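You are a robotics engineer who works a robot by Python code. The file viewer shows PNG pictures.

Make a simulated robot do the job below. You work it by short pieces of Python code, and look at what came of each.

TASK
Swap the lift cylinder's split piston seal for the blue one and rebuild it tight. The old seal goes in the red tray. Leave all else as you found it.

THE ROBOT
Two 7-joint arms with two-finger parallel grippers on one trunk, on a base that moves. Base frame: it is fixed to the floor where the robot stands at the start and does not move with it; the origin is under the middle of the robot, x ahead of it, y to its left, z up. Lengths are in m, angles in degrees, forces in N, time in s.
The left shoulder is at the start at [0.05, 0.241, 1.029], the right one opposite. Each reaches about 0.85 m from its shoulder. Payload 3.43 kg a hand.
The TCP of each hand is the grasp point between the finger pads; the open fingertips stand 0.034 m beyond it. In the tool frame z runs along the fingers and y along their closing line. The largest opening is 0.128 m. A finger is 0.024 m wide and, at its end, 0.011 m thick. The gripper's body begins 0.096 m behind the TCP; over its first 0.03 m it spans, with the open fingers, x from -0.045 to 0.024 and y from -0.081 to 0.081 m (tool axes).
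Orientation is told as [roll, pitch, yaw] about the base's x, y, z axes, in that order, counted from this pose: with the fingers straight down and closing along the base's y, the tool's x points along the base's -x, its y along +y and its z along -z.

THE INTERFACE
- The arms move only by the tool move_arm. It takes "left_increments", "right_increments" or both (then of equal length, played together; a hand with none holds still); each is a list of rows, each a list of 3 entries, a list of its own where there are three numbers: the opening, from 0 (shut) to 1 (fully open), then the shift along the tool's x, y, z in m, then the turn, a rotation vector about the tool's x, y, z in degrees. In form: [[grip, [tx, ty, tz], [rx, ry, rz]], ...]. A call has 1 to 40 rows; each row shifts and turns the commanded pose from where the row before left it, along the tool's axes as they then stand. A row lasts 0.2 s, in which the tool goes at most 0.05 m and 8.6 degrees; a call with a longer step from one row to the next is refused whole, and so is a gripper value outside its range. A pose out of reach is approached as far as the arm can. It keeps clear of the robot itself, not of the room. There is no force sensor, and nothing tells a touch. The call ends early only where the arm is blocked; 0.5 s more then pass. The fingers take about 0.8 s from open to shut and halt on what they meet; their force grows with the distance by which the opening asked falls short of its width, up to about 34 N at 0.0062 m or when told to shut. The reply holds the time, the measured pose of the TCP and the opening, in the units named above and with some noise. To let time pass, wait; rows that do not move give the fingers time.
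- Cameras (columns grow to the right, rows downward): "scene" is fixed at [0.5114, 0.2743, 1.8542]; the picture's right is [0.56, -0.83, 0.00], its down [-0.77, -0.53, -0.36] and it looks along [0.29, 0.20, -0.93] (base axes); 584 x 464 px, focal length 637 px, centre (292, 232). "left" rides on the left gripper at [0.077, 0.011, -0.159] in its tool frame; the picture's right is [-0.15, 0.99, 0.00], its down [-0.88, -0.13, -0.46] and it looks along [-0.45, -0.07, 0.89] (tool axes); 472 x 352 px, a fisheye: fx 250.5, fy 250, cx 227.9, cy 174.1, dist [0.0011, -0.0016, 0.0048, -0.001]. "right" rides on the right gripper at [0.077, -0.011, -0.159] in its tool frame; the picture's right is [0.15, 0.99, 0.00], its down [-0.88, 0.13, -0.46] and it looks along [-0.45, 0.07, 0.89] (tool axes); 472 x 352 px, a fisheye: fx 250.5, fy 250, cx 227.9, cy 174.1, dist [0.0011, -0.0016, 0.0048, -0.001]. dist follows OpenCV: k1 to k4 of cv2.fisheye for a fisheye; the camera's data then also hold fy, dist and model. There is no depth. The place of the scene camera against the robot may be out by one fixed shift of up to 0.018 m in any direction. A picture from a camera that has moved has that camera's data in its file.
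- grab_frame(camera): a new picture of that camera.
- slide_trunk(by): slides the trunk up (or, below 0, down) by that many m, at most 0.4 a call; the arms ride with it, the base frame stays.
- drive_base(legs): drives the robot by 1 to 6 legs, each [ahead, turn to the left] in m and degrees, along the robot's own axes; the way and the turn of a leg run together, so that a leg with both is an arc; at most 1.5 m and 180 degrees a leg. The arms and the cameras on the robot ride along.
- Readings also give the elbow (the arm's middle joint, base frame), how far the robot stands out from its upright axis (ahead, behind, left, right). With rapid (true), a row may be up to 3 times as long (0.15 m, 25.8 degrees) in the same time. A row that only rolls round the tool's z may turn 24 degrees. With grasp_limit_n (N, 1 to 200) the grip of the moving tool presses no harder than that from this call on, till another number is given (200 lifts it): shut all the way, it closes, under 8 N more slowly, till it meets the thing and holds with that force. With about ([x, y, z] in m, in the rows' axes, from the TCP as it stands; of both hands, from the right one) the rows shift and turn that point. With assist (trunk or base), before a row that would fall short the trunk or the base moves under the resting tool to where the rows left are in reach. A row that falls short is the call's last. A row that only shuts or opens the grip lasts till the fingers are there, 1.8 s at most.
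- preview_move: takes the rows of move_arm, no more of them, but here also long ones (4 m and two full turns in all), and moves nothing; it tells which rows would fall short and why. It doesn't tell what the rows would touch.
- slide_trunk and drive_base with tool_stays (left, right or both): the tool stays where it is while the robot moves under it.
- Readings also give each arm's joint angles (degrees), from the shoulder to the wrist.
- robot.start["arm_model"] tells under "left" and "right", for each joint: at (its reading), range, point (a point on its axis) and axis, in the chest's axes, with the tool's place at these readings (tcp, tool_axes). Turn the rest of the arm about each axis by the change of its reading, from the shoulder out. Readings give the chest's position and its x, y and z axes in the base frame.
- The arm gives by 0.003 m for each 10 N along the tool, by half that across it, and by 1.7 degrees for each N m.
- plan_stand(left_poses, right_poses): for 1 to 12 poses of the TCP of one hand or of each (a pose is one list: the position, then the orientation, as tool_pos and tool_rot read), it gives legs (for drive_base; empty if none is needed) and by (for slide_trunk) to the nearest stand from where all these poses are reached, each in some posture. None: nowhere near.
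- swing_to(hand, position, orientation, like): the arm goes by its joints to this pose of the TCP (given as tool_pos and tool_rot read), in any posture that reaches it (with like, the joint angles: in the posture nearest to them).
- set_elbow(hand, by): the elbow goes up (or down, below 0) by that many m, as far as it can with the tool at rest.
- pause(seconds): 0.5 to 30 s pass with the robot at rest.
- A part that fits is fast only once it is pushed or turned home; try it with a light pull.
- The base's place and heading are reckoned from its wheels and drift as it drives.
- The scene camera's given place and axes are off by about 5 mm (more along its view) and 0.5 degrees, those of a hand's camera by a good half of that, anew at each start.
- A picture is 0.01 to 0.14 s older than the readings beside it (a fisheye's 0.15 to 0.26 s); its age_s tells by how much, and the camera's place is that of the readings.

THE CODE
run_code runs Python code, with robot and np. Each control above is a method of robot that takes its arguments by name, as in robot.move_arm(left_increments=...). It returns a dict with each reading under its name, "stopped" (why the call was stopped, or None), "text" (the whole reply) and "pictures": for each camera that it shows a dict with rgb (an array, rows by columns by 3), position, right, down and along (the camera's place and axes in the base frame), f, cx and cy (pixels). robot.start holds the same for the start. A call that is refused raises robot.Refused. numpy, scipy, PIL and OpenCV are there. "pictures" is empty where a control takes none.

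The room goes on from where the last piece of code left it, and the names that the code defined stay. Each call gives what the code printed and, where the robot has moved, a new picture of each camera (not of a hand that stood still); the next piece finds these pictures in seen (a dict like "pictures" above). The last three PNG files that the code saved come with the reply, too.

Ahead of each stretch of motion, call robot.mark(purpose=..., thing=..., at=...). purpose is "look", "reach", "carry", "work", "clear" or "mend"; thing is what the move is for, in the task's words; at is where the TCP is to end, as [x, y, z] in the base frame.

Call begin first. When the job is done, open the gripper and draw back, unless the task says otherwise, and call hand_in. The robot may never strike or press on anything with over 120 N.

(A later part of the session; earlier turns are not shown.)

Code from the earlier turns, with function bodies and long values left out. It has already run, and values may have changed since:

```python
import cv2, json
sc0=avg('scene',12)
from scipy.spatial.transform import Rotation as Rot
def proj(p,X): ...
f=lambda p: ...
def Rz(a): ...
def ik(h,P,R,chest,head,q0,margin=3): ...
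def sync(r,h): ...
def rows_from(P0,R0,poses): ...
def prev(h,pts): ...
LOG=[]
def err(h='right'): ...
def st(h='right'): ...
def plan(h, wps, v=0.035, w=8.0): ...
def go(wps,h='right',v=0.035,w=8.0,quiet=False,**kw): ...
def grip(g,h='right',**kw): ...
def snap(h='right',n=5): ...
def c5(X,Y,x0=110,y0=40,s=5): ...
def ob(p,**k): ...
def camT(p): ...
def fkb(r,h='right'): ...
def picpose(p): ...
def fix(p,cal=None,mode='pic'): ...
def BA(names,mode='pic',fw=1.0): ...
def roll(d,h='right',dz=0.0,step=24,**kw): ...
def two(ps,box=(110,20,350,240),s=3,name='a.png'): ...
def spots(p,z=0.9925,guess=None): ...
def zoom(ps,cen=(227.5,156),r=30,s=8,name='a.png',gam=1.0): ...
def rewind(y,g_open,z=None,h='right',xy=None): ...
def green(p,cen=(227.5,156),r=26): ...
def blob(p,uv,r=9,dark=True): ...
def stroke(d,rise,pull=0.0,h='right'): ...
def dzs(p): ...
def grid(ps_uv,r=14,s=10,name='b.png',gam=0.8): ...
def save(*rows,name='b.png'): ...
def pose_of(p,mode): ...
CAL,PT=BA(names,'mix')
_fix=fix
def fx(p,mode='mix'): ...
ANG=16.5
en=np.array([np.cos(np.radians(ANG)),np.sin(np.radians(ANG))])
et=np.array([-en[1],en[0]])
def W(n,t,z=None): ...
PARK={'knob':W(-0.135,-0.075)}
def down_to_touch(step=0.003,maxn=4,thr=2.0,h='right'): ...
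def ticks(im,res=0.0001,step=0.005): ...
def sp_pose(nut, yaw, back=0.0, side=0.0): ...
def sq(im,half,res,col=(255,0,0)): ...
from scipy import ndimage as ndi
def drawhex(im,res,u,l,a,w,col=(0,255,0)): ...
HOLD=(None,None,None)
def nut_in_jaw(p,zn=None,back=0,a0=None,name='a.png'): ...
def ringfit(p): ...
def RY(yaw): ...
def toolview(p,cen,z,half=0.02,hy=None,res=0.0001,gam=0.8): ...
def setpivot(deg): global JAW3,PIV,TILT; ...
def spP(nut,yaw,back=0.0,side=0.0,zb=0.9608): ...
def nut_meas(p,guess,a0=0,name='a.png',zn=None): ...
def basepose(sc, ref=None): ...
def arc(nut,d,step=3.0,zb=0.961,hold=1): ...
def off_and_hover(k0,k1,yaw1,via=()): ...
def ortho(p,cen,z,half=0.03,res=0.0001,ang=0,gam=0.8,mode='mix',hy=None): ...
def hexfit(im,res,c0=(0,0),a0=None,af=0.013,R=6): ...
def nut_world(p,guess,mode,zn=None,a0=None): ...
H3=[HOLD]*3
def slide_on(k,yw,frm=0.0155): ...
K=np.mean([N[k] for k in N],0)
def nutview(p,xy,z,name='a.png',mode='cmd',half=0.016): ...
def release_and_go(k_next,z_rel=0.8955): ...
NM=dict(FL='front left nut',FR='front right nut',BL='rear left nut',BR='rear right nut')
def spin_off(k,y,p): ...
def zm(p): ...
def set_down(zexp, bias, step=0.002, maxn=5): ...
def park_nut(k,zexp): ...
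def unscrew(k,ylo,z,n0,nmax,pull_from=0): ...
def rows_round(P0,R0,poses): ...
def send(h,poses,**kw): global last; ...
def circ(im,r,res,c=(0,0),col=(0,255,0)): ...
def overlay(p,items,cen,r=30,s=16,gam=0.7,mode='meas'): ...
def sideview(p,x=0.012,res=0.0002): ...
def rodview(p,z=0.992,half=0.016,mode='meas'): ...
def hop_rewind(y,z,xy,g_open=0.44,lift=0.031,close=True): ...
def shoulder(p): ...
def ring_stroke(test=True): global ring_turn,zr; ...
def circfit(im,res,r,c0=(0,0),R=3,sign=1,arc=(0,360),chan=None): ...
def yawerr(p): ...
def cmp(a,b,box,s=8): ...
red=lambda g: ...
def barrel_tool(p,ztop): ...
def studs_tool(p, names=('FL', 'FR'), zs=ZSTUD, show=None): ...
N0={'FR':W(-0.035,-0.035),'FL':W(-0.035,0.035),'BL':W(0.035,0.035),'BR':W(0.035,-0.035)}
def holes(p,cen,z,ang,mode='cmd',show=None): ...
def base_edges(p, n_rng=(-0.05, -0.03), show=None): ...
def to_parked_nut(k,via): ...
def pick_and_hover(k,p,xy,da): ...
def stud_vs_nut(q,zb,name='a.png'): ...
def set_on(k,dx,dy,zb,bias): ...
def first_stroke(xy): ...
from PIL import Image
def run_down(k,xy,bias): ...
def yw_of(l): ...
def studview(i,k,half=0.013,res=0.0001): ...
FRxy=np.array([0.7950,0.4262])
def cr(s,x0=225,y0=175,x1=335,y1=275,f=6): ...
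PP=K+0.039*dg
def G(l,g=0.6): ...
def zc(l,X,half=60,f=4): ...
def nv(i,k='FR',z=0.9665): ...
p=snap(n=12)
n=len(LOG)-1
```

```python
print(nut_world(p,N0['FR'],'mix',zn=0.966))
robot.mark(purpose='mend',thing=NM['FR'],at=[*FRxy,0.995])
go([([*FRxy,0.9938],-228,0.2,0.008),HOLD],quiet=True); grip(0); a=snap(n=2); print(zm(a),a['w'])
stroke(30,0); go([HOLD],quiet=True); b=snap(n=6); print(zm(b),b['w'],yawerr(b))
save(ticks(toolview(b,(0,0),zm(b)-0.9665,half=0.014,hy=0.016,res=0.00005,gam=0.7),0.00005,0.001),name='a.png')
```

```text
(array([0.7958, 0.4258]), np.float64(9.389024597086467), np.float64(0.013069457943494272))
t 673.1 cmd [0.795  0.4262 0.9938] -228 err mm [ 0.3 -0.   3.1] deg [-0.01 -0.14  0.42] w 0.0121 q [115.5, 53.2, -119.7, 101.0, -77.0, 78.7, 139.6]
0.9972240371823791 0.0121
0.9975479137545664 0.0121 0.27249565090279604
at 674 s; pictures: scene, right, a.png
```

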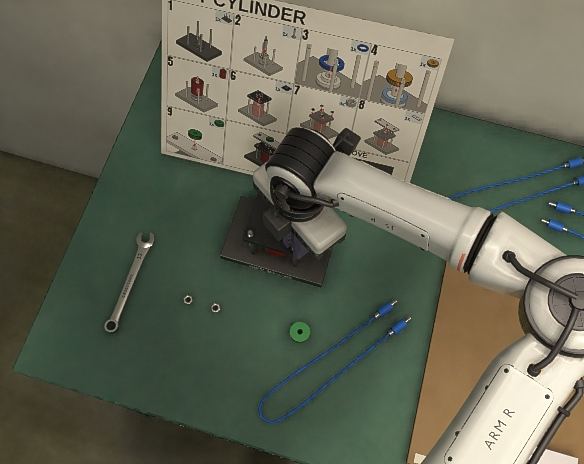

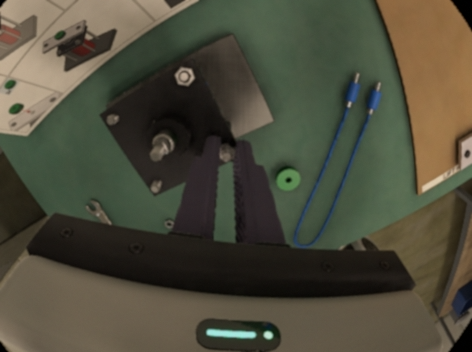

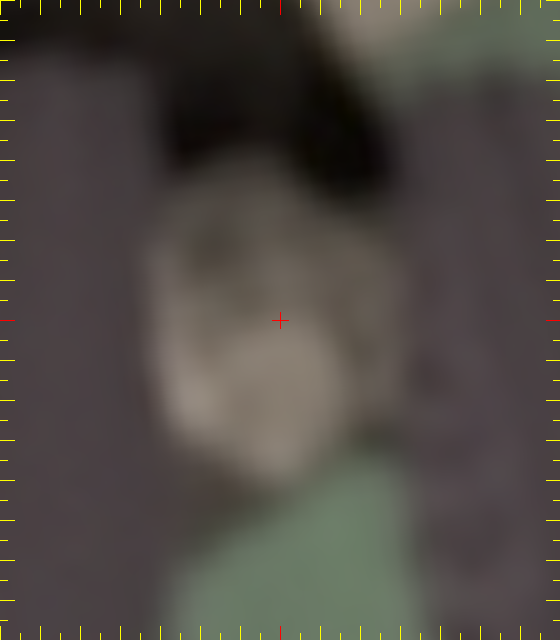

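```python
def cv_(i,k,half=0.016,res=0.000125):
    l=LOG[i]; q=_fix(l,CAL,'meas'); c=q['position']; d=(N0[k]-c[:2])/(c[2]-0.9705)
    out=(N0[k]-K)/np.linalg.norm(N0[k]-K)
    im=ortho(l,N0[k]+0.003*out,0.9705,half=half,res=res,ang=ANG,gam=0.55,mode='meas')
    cv2.putText(im,'%d %s up%.2f rt%.2f'%(i,k,d@en,-d@et),(3,12),cv2.FONT_HERSHEY_SIMPLEX,0.45,(255,255,0),1); return im
n=len(LOG)-1; print(n)
save(*[np.hstack([cv_(i,k_) for i in (275,281,282,n,272)]) for k_ in ('BL','FL','BR','FR')],name='a.png')
save(*[np.hstack([cv_(i,k_) for i in (111,204,97,83,73)]) for k_ in ('BL','FL','BR','FR')],name='b.png')
```

```text
284
at 674 s; pictures: a.png, b.png
```

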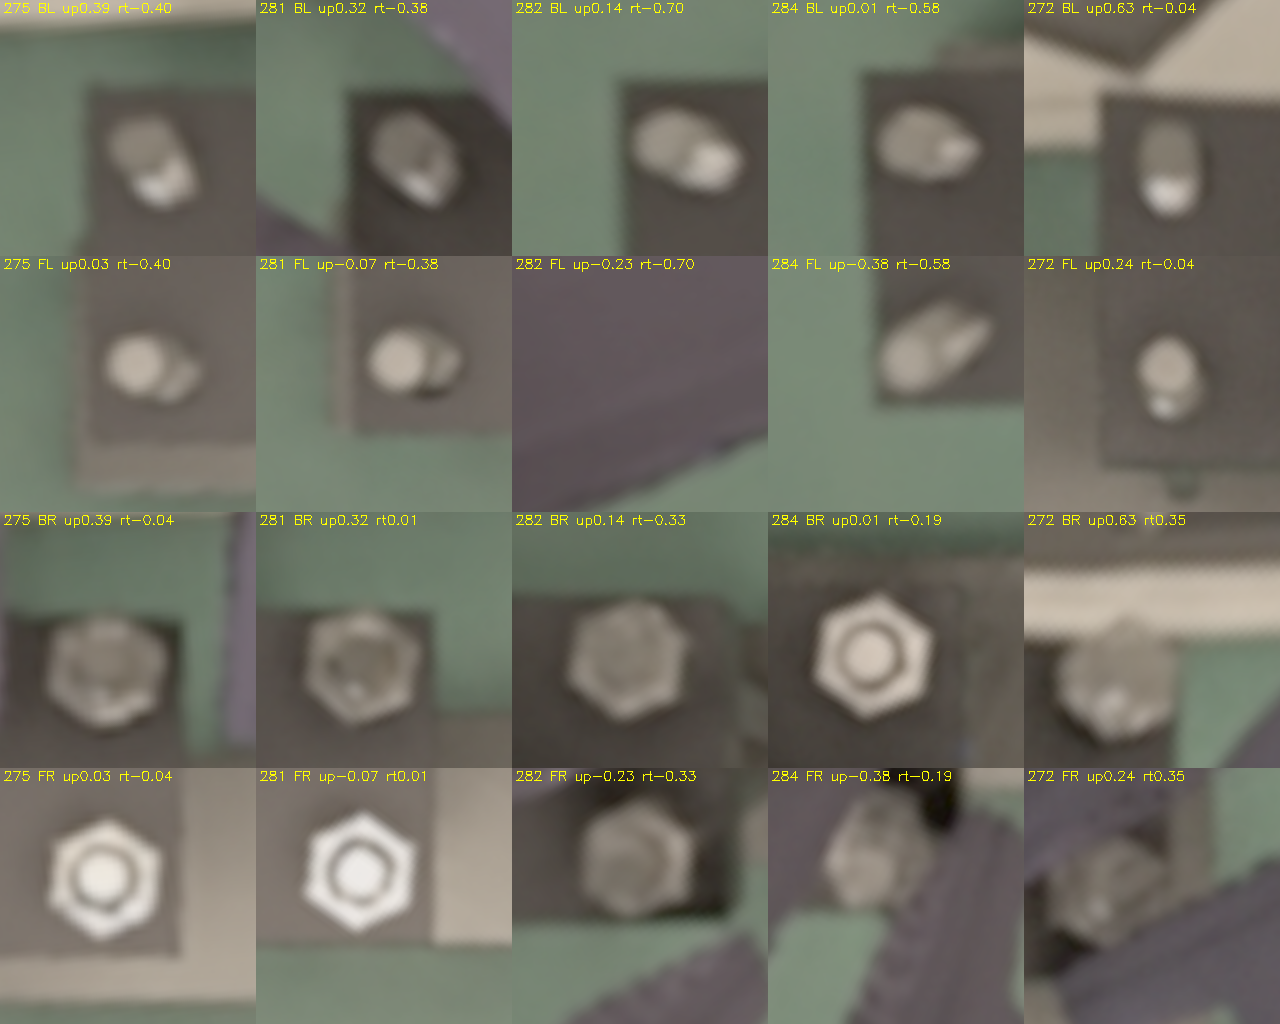

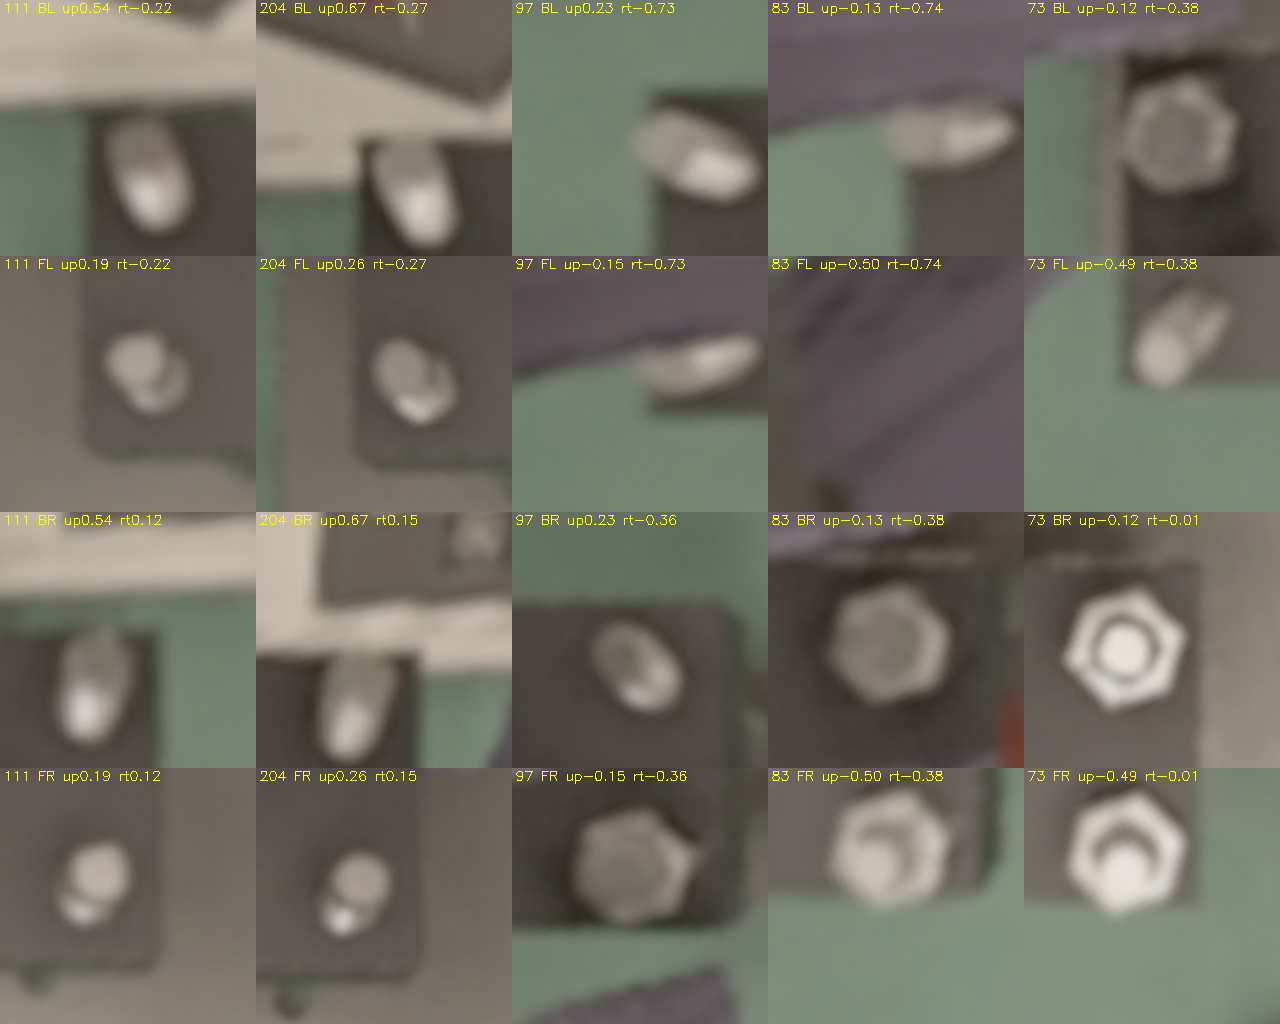

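```python
def full(i,f=2,box=None):
    l=LOG[i] if isinstance(i,int) else i
    im=Image.fromarray(G(l,0.6))
    if box: im=im.crop(box)
    return np.array(im.resize((im.width*f,im.height*f),Image.BICUBIC))
save(np.hstack([full(i,1) for i in (116,120,125)]),np.hstack([full(i,1) for i in (131,133,153)]),np.hstack([full(i,1) for i in (188,189,197)]),name='a.png')
save(full(sc0,5,(160,0,450,170)),name='b.png')
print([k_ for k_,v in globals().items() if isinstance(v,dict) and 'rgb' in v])
```

```text
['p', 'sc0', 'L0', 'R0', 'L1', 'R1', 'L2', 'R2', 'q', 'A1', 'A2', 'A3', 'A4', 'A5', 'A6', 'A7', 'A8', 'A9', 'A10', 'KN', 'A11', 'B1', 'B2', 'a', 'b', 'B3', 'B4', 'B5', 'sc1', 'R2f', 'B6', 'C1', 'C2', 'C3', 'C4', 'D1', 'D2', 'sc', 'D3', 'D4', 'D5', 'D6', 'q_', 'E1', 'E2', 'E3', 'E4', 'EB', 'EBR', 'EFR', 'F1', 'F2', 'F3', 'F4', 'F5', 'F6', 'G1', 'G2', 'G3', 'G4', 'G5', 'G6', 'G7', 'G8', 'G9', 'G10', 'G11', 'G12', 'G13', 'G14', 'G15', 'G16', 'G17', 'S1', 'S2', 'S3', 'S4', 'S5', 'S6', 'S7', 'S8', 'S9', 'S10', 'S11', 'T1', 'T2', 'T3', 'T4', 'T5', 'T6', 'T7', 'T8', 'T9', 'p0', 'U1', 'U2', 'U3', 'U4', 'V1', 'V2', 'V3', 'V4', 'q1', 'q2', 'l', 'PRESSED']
at 674 s; pictures: a.png, b.png
```

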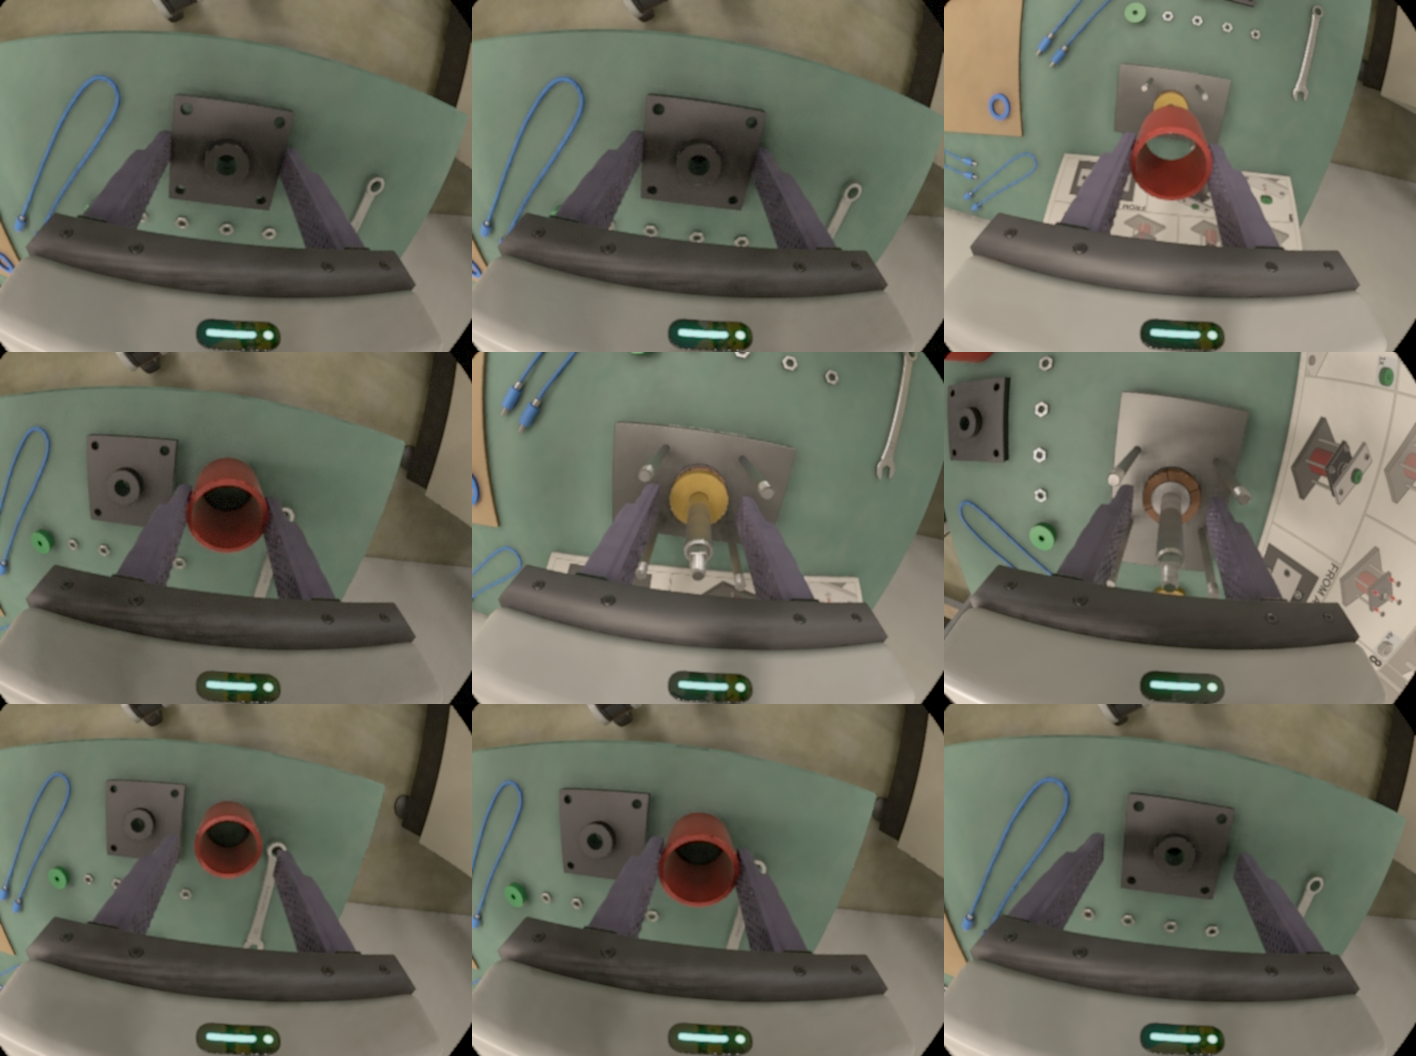

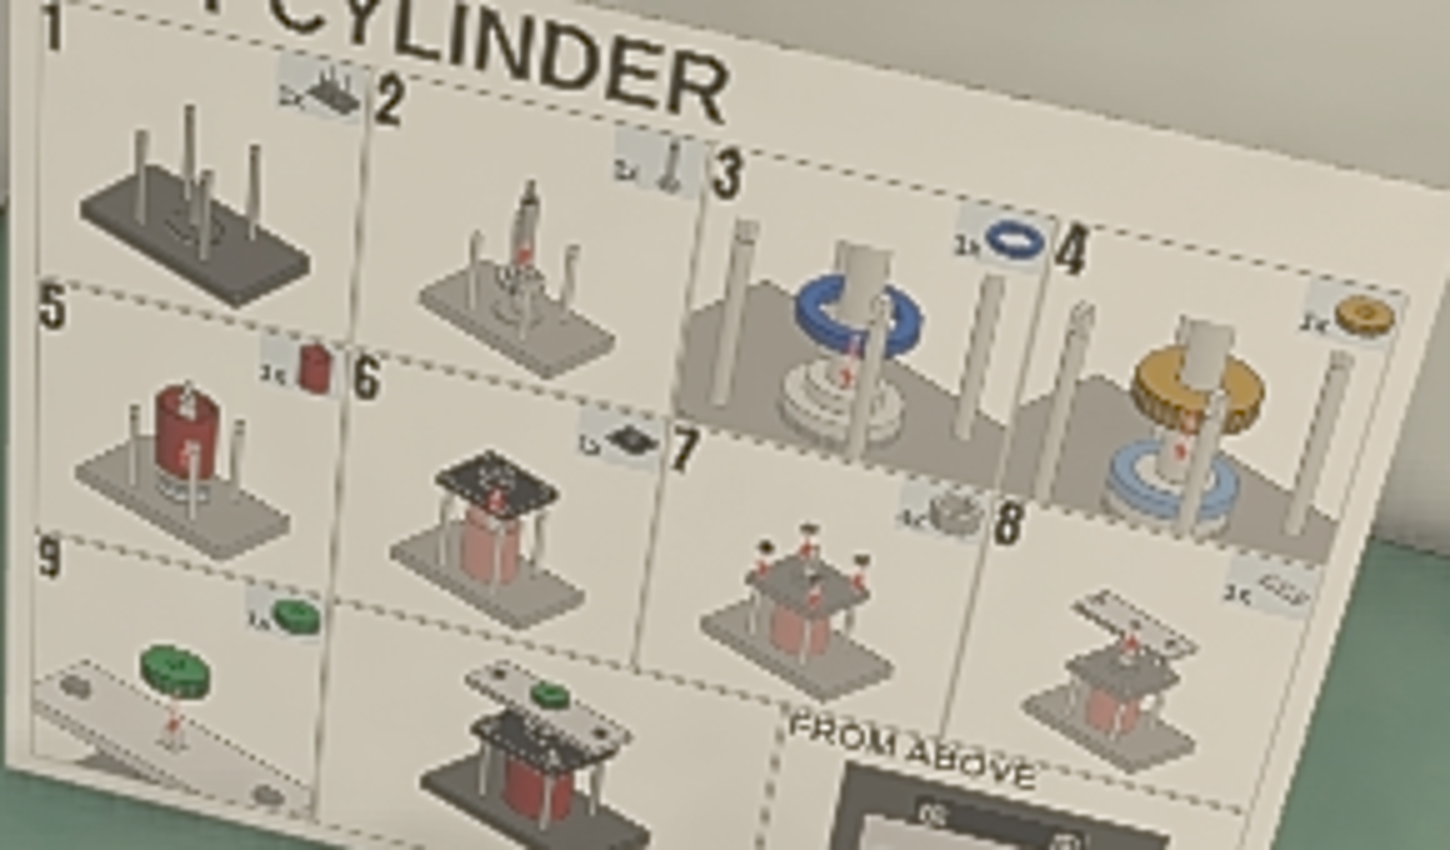

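```python
HP=np.array([0.5872,0.4600])
ims=[]
for i in (153,154,155,166,168):
    l=LOG[i]; c=_fix(l,CAL,'meas')['position']; d=(HP+0.045*en-c[:2])/(c[2]-0.868); print(i,'slope n',d@en,'t',d@et)
    ims.append(ticks(ortho(l,HP+0.045*en,0.872,half=0.028,hy=0.028,res=0.0002,ang=ANG,gam=0.5,mode='meas'),0.0002))
ims2=[]
for i in (107,108,93,94,79):
    l=LOG[i]; c=_fix(l,CAL,'meas')['position']; X=K-0.045*en-0.02*et; d=(X-c[:2])/(c[2]-0.955); print(i,'slope n',d@en,'t',d@et)
    ims2.append(ticks(ortho(l,X,0.960,half=0.028,hy=0.028,res=0.0002,ang=ANG,gam=0.5,mode='meas'),0.0002))
save(np.hstack(ims),np.hstack(ims2),name='a.png')
save(np.hstack([ortho(LOG[121],K,z,half=0.06,res=0.0002,ang=ANG,gam=0.7,mode='meas') for z in (0.95,0.9705)]),name='b.png')
c=_fix(LOG[121],CAL,'meas')['position']; print((K-c[:2])@en,(K-c[:2])@et,c[2])
```

```text
153 slope n -0.7549435733644192 t -0.07532497922117837
154 slope n -0.8030893406987004 t -0.08536249639622913
155 slope n -0.8050936388812004 t -0.09079244806479544
166 slope n -0.7586841576028586 t -0.08704957560129511
168 slope n -0.7842336506387194 t -0.09546928132110362
107 slope n 0.993766332449901 t -0.6867665740565443
108 slope n 1.0630065166190719 t -0.7254068396815877
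93 slope n 0.992106125575184 t -1.123370495673893
94 slope n 1.0758371182765956 t -1.2272877340963668
79 slope n 0.9450583681594443 t -1.4945801007299957
0.07449358591707372 0.013494791784607683 1.1763915789299955
at 674 s; pictures: a.png, b.png
```

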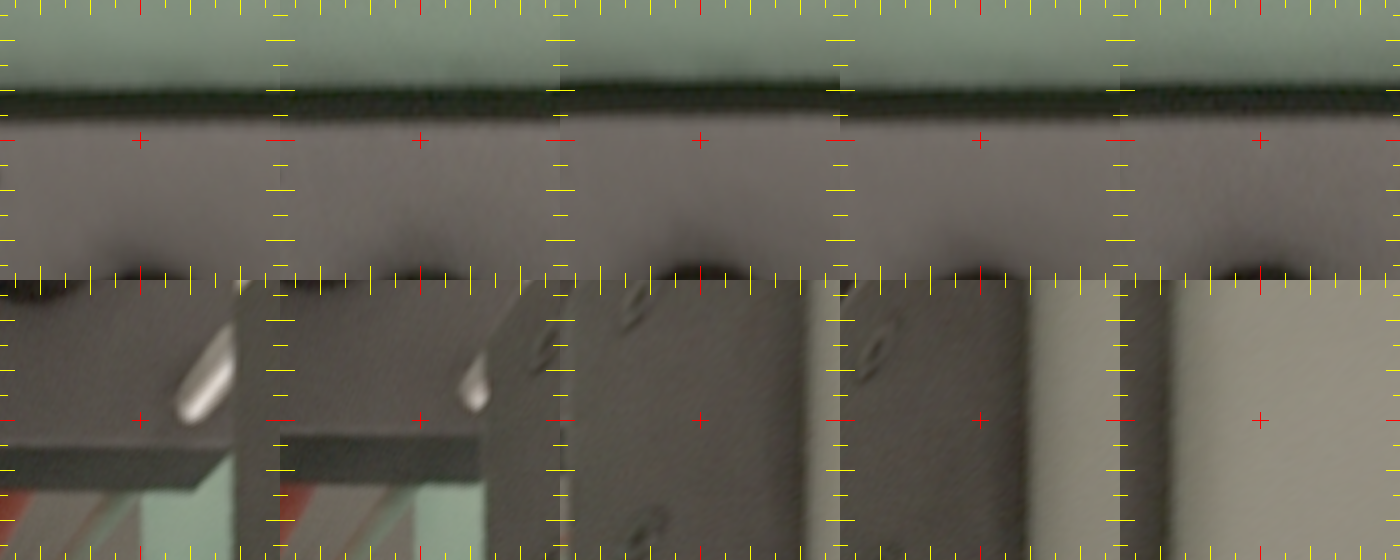

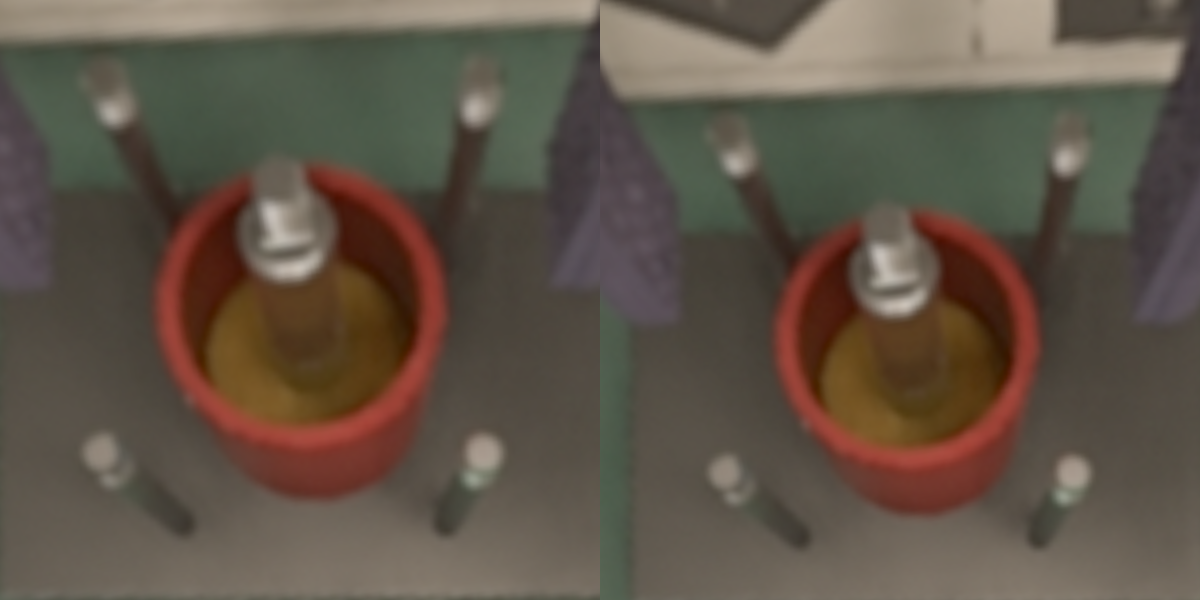

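```python
def rv(i,z,half=0.022):
    l=LOG[i]; c=_fix(l,CAL,'meas')['position']; d=(K-c[:2])/(c[2]-z)
    im=ticks(ortho(l,K,z,half=half,res=0.00016,ang=ANG,gam=0.6,mode='meas'),0.00016)
    cv2.putText(im,'%d up%.2f rt%.2f'%(i,d@en,-d@et),(20,32),cv2.FONT_HERSHEY_SIMPLEX,0.45,(255,255,0),1); return im
save(np.hstack([rv(i,0.986) for i in (275,281,282,284,272)]),np.hstack([rv(i,0.986) for i in (111,204,97,209,73)]),name='a.png')
def bv(i):
    l=LOG[i]; c=_fix(l,CAL,'meas')['position']
    im=ortho(l,K,0.879,half=0.09,res=0.0004,ang=ANG,gam=0.55,mode='meas')
    im=circ(im,0.029,0.0004,(0,0)); cv2.putText(im,'%d'%i,(20,32),cv2.FONT_HERSHEY_SIMPLEX,0.45,(255,255,0),1); return im
save(np.hstack([bv(i) for i in (97,209,270)]),np.hstack([bv(i) for i in (282,256,205)]),name='b.png')
```

```text
at 674 s; pictures: a.png, b.png
```

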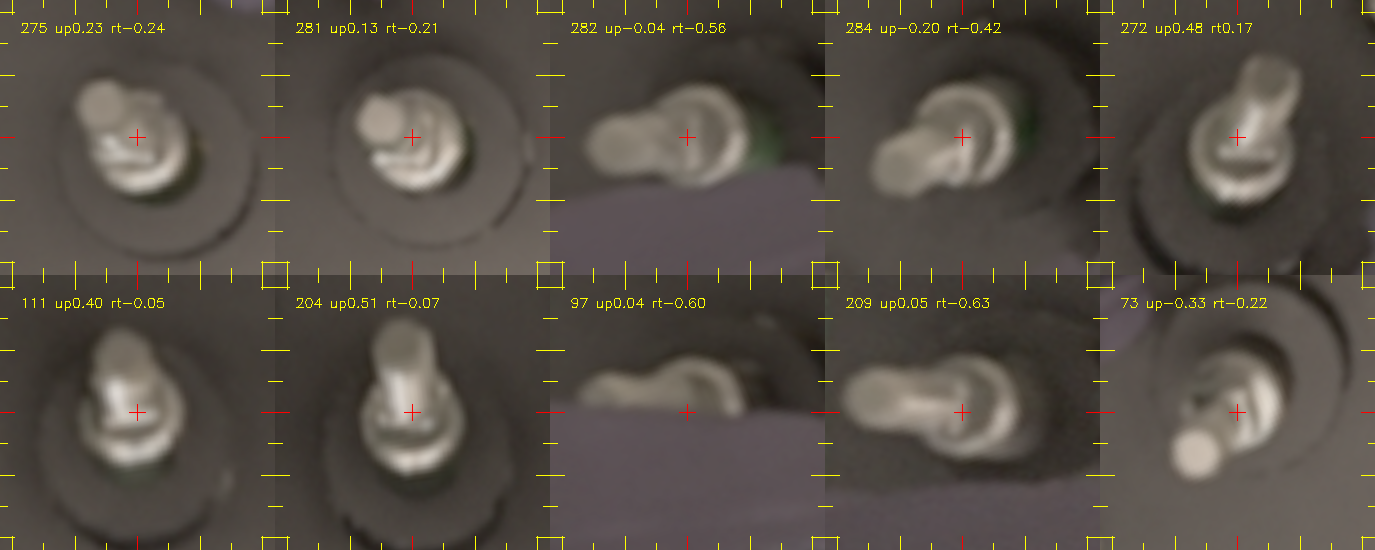

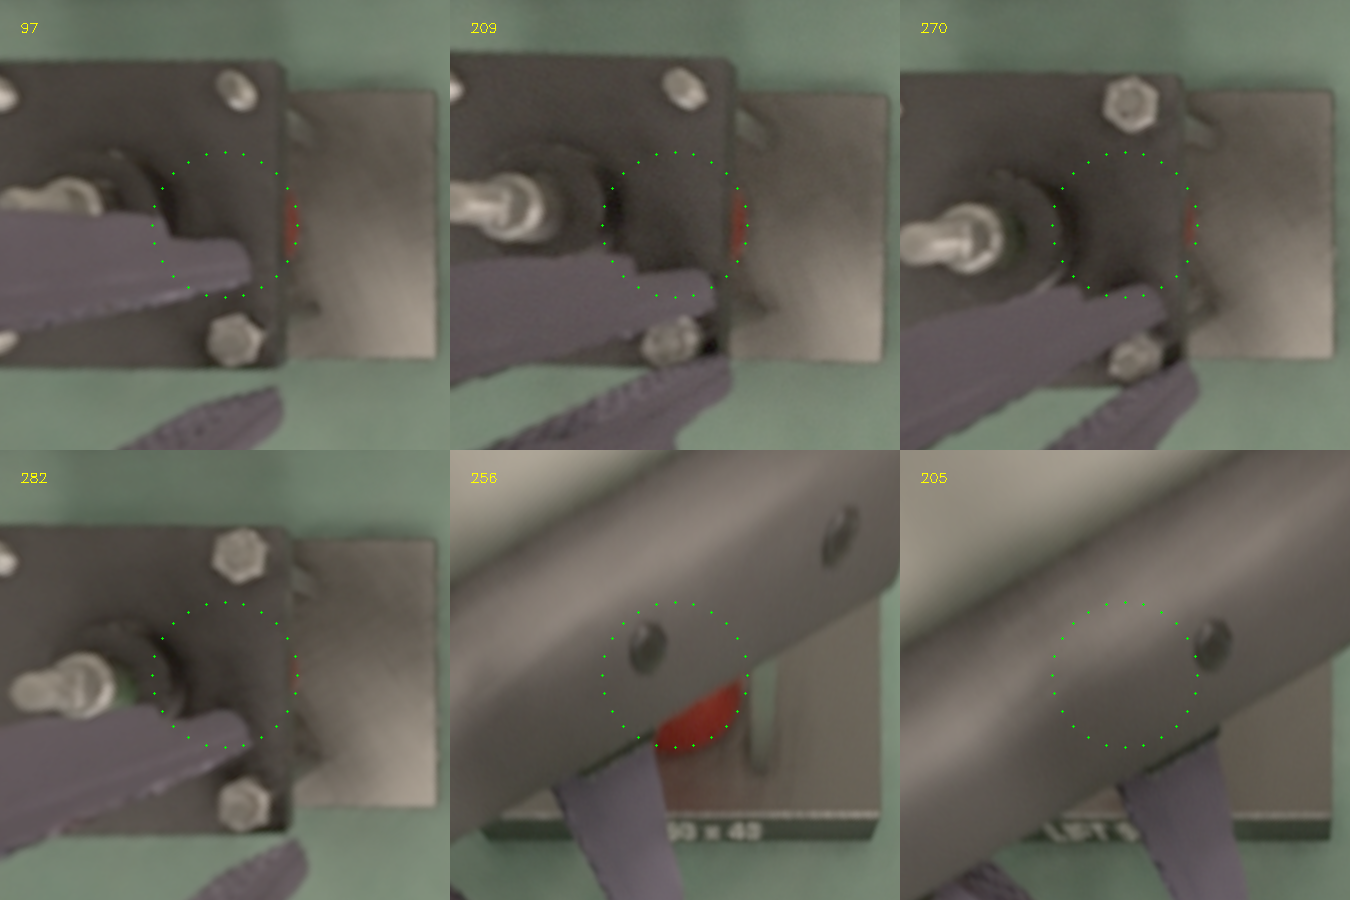

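```python
for i in list(range(111,125))+list(range(189,205))+[56,57,58,59,84,270,271,272,273,283,284]:
    l=LOG[i]; print(i,np.round(l['cmd'][0],4),'meas',np.round(l['tcp'],4),'pic',np.round(picpose(l)[0],4),'dz',np.round(dzs(l),1),l['w'],np.round(Rot.from_matrix(l['R']@l['cmd'][1].T).as_rotvec(degrees=True),2))
```

```text
111 [0.8185 0.4696 1.02  ] meas [0.8171 0.4713 1.0207] pic [0.8185 0.4701 1.0217] dz [0.7 1.7] 0.1125 [0.19 0.06 0.42]
112 [0.819  0.4691 0.9835] meas [0.8155 0.4683 0.9851] pic [0.8159 0.4688 0.9849] dz [1.6 1.4] 0.0895 [0.16 0.15 0.22]
113 [0.819  0.4691 0.9895] meas [0.8172 0.4693 0.9908] pic [0.8168 0.4692 0.991 ] dz [1.3 1.5] 0.0895 [0.04 0.22 0.22]
114 [0.819  0.4691 1.012 ] meas [0.8187 0.4692 1.0123] pic [0.8192 0.4683 1.0131] dz [0.3 1.1] 0.0895 [0.14 0.25 0.32]
115 [0.819  0.4691 1.062 ] meas [0.8178 0.4709 1.0634] pic [0.8162 0.4693 1.0645] dz [1.4 2.5] 0.0895 [0.16 0.15 0.22]
116 [0.5872 0.4585 0.908 ] meas [0.5893 0.4569 0.9096] pic [0.5881 0.4566 0.9096] dz [1.6 1.6] 0.0895 [ 0.03 -0.1   0.22]
117 [0.5872 0.4585 0.8994] meas [0.5885 0.4581 0.8999] pic [0.5875 0.4567 0.9013] dz [0.5 1.9] 0.0895 [-0.07 -0.12  0.22]
118 [0.5872 0.4585 0.8969] meas [0.5879 0.4582 0.8981] pic [0.5881 0.4563 0.8983] dz [1.2 1.4] 0.0895 [-0.07 -0.12  0.22]
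119 [0.5872 0.4585 0.8944] meas [0.588  0.4572 0.8964] pic [0.5884 0.4575 0.8972] dz [2.  2.8] 0.0895 [0.   0.   0.22]
120 [0.5872 0.4585 0.8919] meas [0.5878 0.4575 0.8964] pic [0.5882 0.4578 0.8972] dz [4.5 5.3] 0.0895 [0.1  0.03 0.32]
121 [0.819  0.4691 1.02  ] meas [0.8195 0.4674 1.0226] pic [0.8198 0.4672 1.024 ] dz [2.6 4. ] 0.0812 [ 0.37 -0.2   0.52]
122 [0.8186 0.4703 0.948 ] meas [0.819  0.4713 0.9523] pic [0.8181 0.4699 0.9517] dz [4.3 3.7] 0.0578 [ 0.34 -0.11  0.52]
123 [0.8186 0.4703 0.956 ] meas [0.8185 0.4704 0.957 ] pic [0.8185 0.4688 0.957 ] dz [1. 1.] 0.0578 [ 0.4  -0.3   0.62]
124 [0.8186 0.4703 0.995 ] meas [0.8166 0.4701 0.9965] pic [0.8177 0.4708 0.997 ] dz [1.5 2. ] 0.0578 [ 0.25 -0.13  0.62]
189 [0.5577 0.5508 0.9325] meas [0.5569 0.55   0.9349] pic [0.5566 0.5482 0.9347] dz [2.4 2.2] 0.0578 [0.1  0.03 0.22]
190 [0.8185 0.4702 0.989 ] meas [0.8174 0.4683 0.9925] pic [0.8161 0.4676 0.9924] dz [3.5 3.4] 0.0578 [0.1  0.03 0.22]
191 [0.8168 0.4706 0.9715] meas [0.8166 0.4703 0.9729] pic [0.8157 0.4691 0.9737] dz [1.4 2.2] 0.0578 [0.1  0.03 0.22]
192 [0.8168 0.4706 0.962 ] meas [0.8165 0.4704 0.9618] pic [0.8166 0.4698 0.9625] dz [-0.2  0.5] 0.0578 [0.1  0.03 0.22]
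193 [0.8168 0.4706 0.954 ] meas [0.8172 0.4705 0.9552] pic [0.8162 0.4702 0.956 ] dz [1.2 2. ] 0.0578 [-0.16 -0.15  0.22]
194 [0.8168 0.4706 0.9495] meas [0.8162 0.4705 0.9519] pic [0.8161 0.4695 0.9528] dz [2.4 3.3] 0.0578 [ 0.03 -0.1   0.22]
195 [0.8168 0.4706 0.9455] meas [0.8162 0.4705 0.9519] pic [0.8161 0.4694 0.9528] dz [6.4 7.3] 0.0578 [ 0.03 -0.1   0.22]
196 [0.8168 0.4706 0.9455] meas [0.8161 0.4705 0.9519] pic [0.8161 0.4694 0.9528] dz [6.4 7.3] 0.0578 [ 0.03 -0.1   0.22]
197 [0.5872 0.4585 0.92  ] meas [0.5874 0.4569 0.9208] pic [0.5876 0.4543 0.9213] dz [0.8 1.3] 0.1097 [ 0.28 -0.23  0.42]
198 [0.5869 0.4611 0.896 ] meas [0.5851 0.4589 0.8967] pic [0.5836 0.4588 0.8967] dz [0.7 0.7] 0.0893 [ 0.15 -0.16  0.42]
199 [0.8186 0.4702 1.029 ] meas [0.8171 0.4705 1.0312] pic [0.8167 0.4692 1.0318] dz [2.2 2.8] 0.0893 [ 0.15 -0.16  0.22]
200 [0.818  0.4695 1.0095] meas [0.817  0.4695 1.0123] pic [0.8166 0.4689 1.0122] dz [2.8 2.7] 0.0893 [ 0.12 -0.07  0.22]
201 [0.818  0.4695 0.997 ] meas [0.8163 0.469  0.9991] pic [0.8166 0.4687 1.0004] dz [2.1 3.4] 0.0893 [ 0.25 -0.14  0.22]
202 [0.818  0.4695 0.986 ] meas [0.8167 0.4683 0.9886] pic [0.8164 0.4679 0.9876] dz [2.6 1.6] 0.0893 [ 0.15 -0.16  0.22]
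203 [0.818  0.4695 0.98  ] meas [0.8159 0.4689 0.9841] pic [0.8159 0.4685 0.9843] dz [4.1 4.3] 0.0893 [ 0.15 -0.16  0.22]
204 [0.818  0.4695 0.98  ] meas [0.8159 0.469  0.9841] pic [0.8159 0.4685 0.9843] dz [4.1 4.3] 0.0893 [ 0.15 -0.16  0.22]
56 [0.7753 0.4943 0.9965] meas [0.7759 0.4928 0.9972] pic [0.7759 0.4929 0.9984] dz [0.7 1.9] 0.0242 [ 0.18 -0.13  0.23]
57 [0.7753 0.4943 0.9945] meas [0.7746 0.4939 0.9956] pic [0.7751 0.4934 0.9957] dz [1.1 1.2] 0.0242 [ 0.18 -0.13  0.23]
58 [0.7753 0.4943 0.9925] meas [0.7749 0.4943 0.9936] pic [0.7751 0.4933 0.9943] dz [1.1 1.8] 0.0242 [ 0.18 -0.13  0.23]
59 [0.7753 0.4943 0.9905] meas [0.7749 0.4943 0.9935] pic [0.775  0.4933 0.9943] dz [3.  3.8] 0.0244 [ 0.28 -0.3   0.33]
84 [0.8625 0.4451 0.9908] meas [0.8625 0.4468 0.9943] pic [0.8617 0.4449 0.9949] dz [3.5 4. ] 0.0122 [ 0.37 -0.48 -0.05]
270 [0.795  0.4262 0.9936] meas [0.7941 0.4277 0.9956] pic [0.7946 0.4267 0.9958] dz [2.  2.2] 0.0121 [-0.01 -0.14  0.22]
271 [0.795  0.4262 0.9946] meas [0.7928 0.4254 0.9951] pic [0.7954 0.4258 0.996 ] dz [0.5 1.4] 0.012 [-0.16 -0.16  0.52]
272 [0.795  0.4262 0.9943] meas [0.7952 0.4257 0.9959] pic [0.793  0.4267 0.9973] dz [1.6 3. ] 0.0121 [ 0.13 -0.29  0.32]
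273 [0.795  0.4262 0.9947] meas [0.7952 0.4259 0.9963] pic [0.7957 0.4275 0.9968] dz [1.6 2.1] 0.012 [ 0.48 -0.47  0.52]
283 [0.795  0.4262 0.9938] meas [0.7953 0.4262 0.9969] pic [0.796  0.4268 0.9975] dz [3.1 3.7] 0.0121 [-0.01 -0.14  0.42]
284 [0.795  0.4262 0.9938] meas [0.7956 0.4265 0.997 ] pic [0.7962 0.4261 0.9981] dz [3.2 4.3] 0.0121 [ 0.48 -0.15  0.32]
at 674 s; pictures: none, as the robot has not moved
```

```python
robot.mark(purpose='mend',thing='head',at=[*K,0.986])
grip(0.2)
KH=np.array([0.8186,0.4697])
go([([*FRxy,1.012],None,0.2,0.02),([*(FRxy+0.15*(KH-FRxy)),1.048],-150,0.3),([*KH,1.048],-10,0.85),([*KH,1.03],16.5,0.85),([*KH,0.998],16.5,0.85,0.02),([*KH,0.9855],16.5,0.82,0.008)]+H3,w=20)
p=snap(n=8); n=len(LOG)-1
save(np.hstack([cv_(n,k_) for k_ in ('BL','FL','BR','FR')]),np.hstack([ortho(l,K,0.960,half=0.064,res=0.00025,ang=ANG,gam=0.55,mode='meas') for l in (LOG[204],p)]),name='a.png')
```

```text
t 675.0 cmd [0.795  0.4262 0.9938] -198 err mm [ 0.1 -1.2  0.9] deg [ 0.38 -0.12  0.32] w 0.0262 q [114.6, 53.7, -118.6, 101.2, -77.5, 79.0, 109.8]
t 679.1 cmd [0.8186 0.4697 0.9855] 16.5 err mm [-1.  -0.9  2.1] deg [0.29 0.09 0.32] w 0.1049 q [101.7, 47.8, -104.8, 88.8, -82.1, 84.0, -108.0]
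at 679 s; pictures: scene, right, a.png
```

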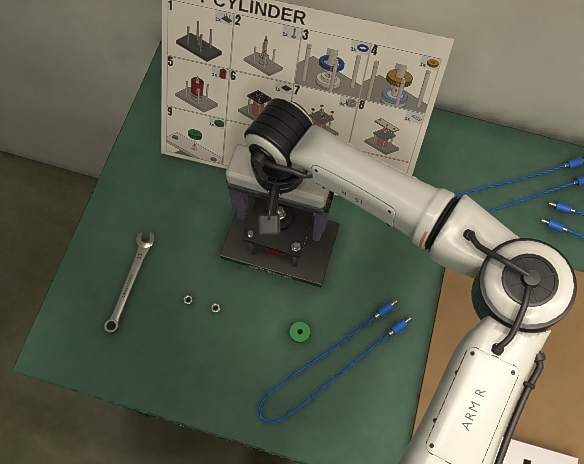

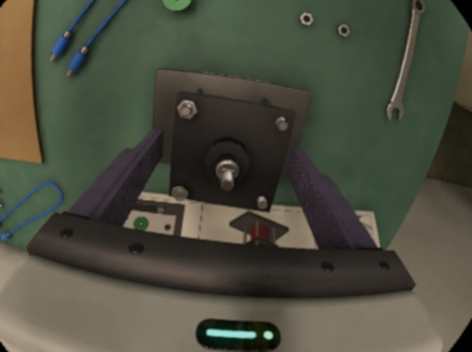

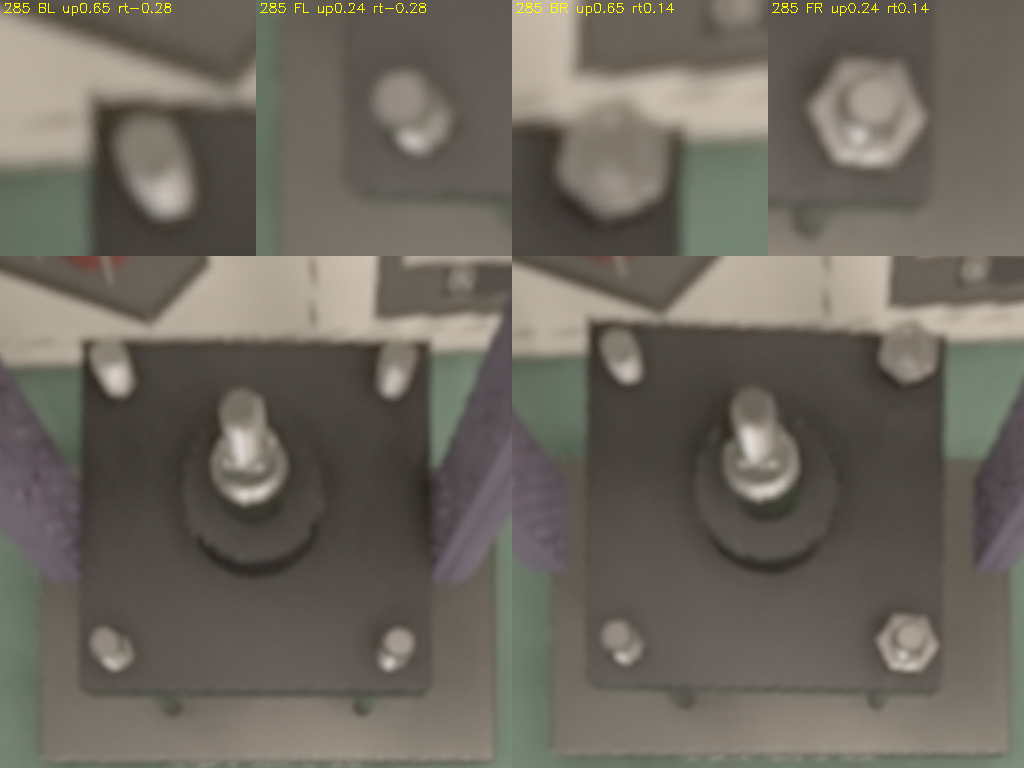

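```python
KH=KH+0.001*et
go([([*KH,0.984],16.5,0.76,0.004)],quiet=True); grip(0); a=snap(n=5); print(zm(a),a['w']); n0=len(LOG)-1
robot.mark(purpose='mend',thing='head',at=[*KH,0.984])
r=0.0018
wp=[([*(KH+r*en),0.982],16.5,0,0.002)]+[([*(KH+r*(np.cos(t)*en+np.sin(t)*et)),0.9805],16.5,0) for t in np.radians(np.arange(45,361,45))]+[([*KH,0.9805],16.5,0)]
go(wp+H3); p=snap(n=8); n=len(LOG)-1; print(zm(p),p['w'])
save(np.hstack([cv_(i,k_) for i in (n0,n) for k_ in ('BL','FL')]),np.hstack([ortho(l,K,0.960,half=0.064,res=0.00025,ang=ANG,gam=0.55,mode='meas') for l in (LOG[204],p)]),name='a.png')
```

```text
t 680.7 cmd [0.8183 0.4706 0.984 ] 16.5 err mm [ 1.1 -0.8  1.2] deg [ 0.12 -0.07  0.22] w 0.0896 q [101.4, 47.5, -104.8, 88.3, -82.1, 83.9, -108.1]
0.9851893657778328 0.0896
t 683.6 cmd [0.8183 0.4706 0.9805] 16.5 err mm [ 1.1 -0.5  4.6] deg [0.   0.   0.32] w 0.0896 q [101.2, 47.2, -104.6, 87.9, -82.2, 84.1, -108.2]
0.9850665836817454 0.0896
at 684 s; pictures: scene, right, a.png
```

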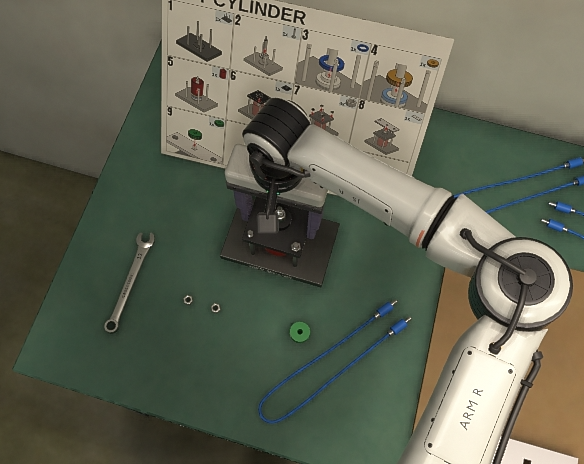

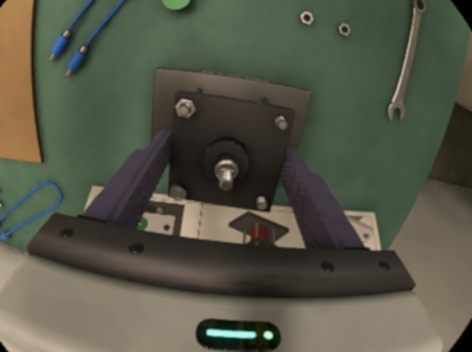

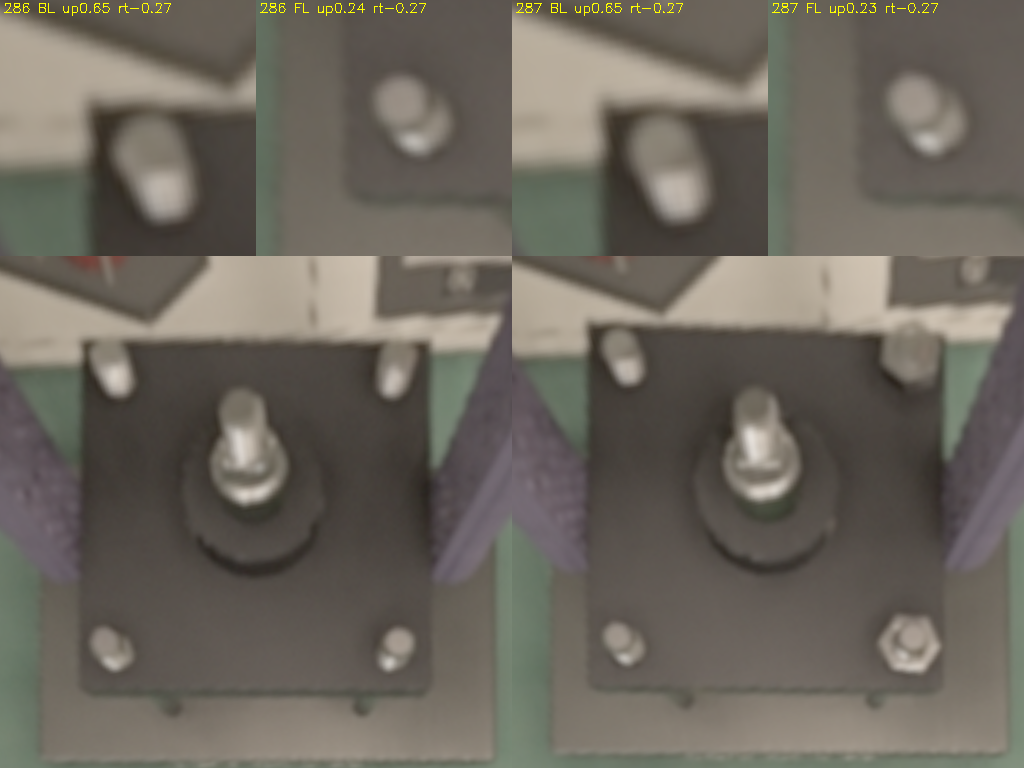

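```python
robot.mark(purpose='clear',thing='head',at=[*KH,1.048])
go([([*KH,0.984],None,0)],quiet=True); grip(0.82)
k='BL'
p,xy,da=to_parked_nut(k,[([*KH,1.0],None,0.82,0.02),([*KH,1.046],18,0.8),([*(KH-0.06*en+0.02*et),1.045],28,0.5),([*PARK[k],0.98],42,0.22)])
```

```text
t 684.9 cmd [0.8183 0.4706 0.984 ] 16.5 err mm [-0.1  0.1  0.8] deg [ 0.12 -0.07  0.32] w 0.1047 q [101.3, 47.3, -104.5, 88.2, -82.2, 84.0, -108.0]
t 688.2 cmd [0.6707 0.4936 0.909 ] 46.5 err mm [-1.2 -1.5  1.4] deg [ 0.15 -0.14  0.32] w 0.0274 q [94.6, 38.0, -107.2, 106.5, -90.8, 75.1, -109.6]
nut off -2.2 -0.5 angle 0.6 dz [1.4 2.4]
at 688 s; pictures: scene, right, a.png
```

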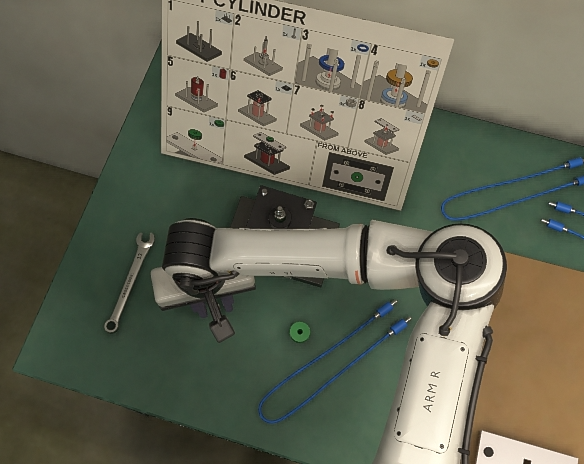

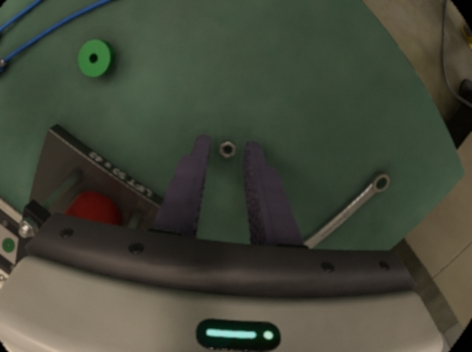

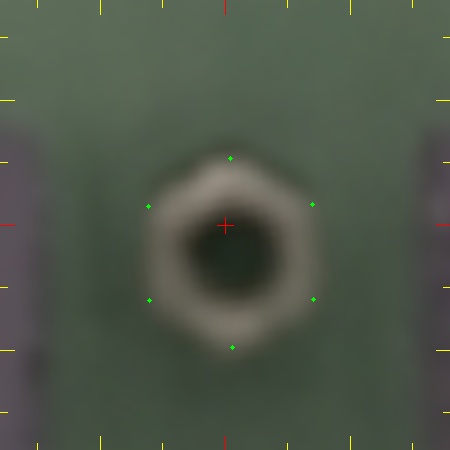

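```python
save(full(p,10,(0,165,130,255)),name='b.png')
q,zb=pick_and_hover(k,p,xy,da)
c1=stud_vs_nut(q,zb); print(q['tcp'],picpose(q)[0])
```

```text
t 690.2 cmd [0.6718 0.4956 0.8936] 47.1 err mm [-2.8 -0.8  1.1] deg [-0.06 -0.21  0.32] w 0.0123 q [92.9, 37.1, -107.9, 105.0, -92.1, 73.8, -110.3]
nut bottom at tool z 0.035
t 693.5 cmd [0.8427 0.5134 1.03  ] 60.0 err mm [ 1.2 -0.2  0.9] deg [-0.01 -0.22  0.32] w 0.0123 q [102.9, 38.6, -100.7, 72.4, -79.9, 90.6, -158.0]
hole (x,left,r) [ 1.2 -0.6  4. ] dz [0.9 1.9]
[0.8439 0.5132 1.0309] [0.8427 0.5124 1.0319]
at 694 s; pictures: scene, right, b.png, a.png
```

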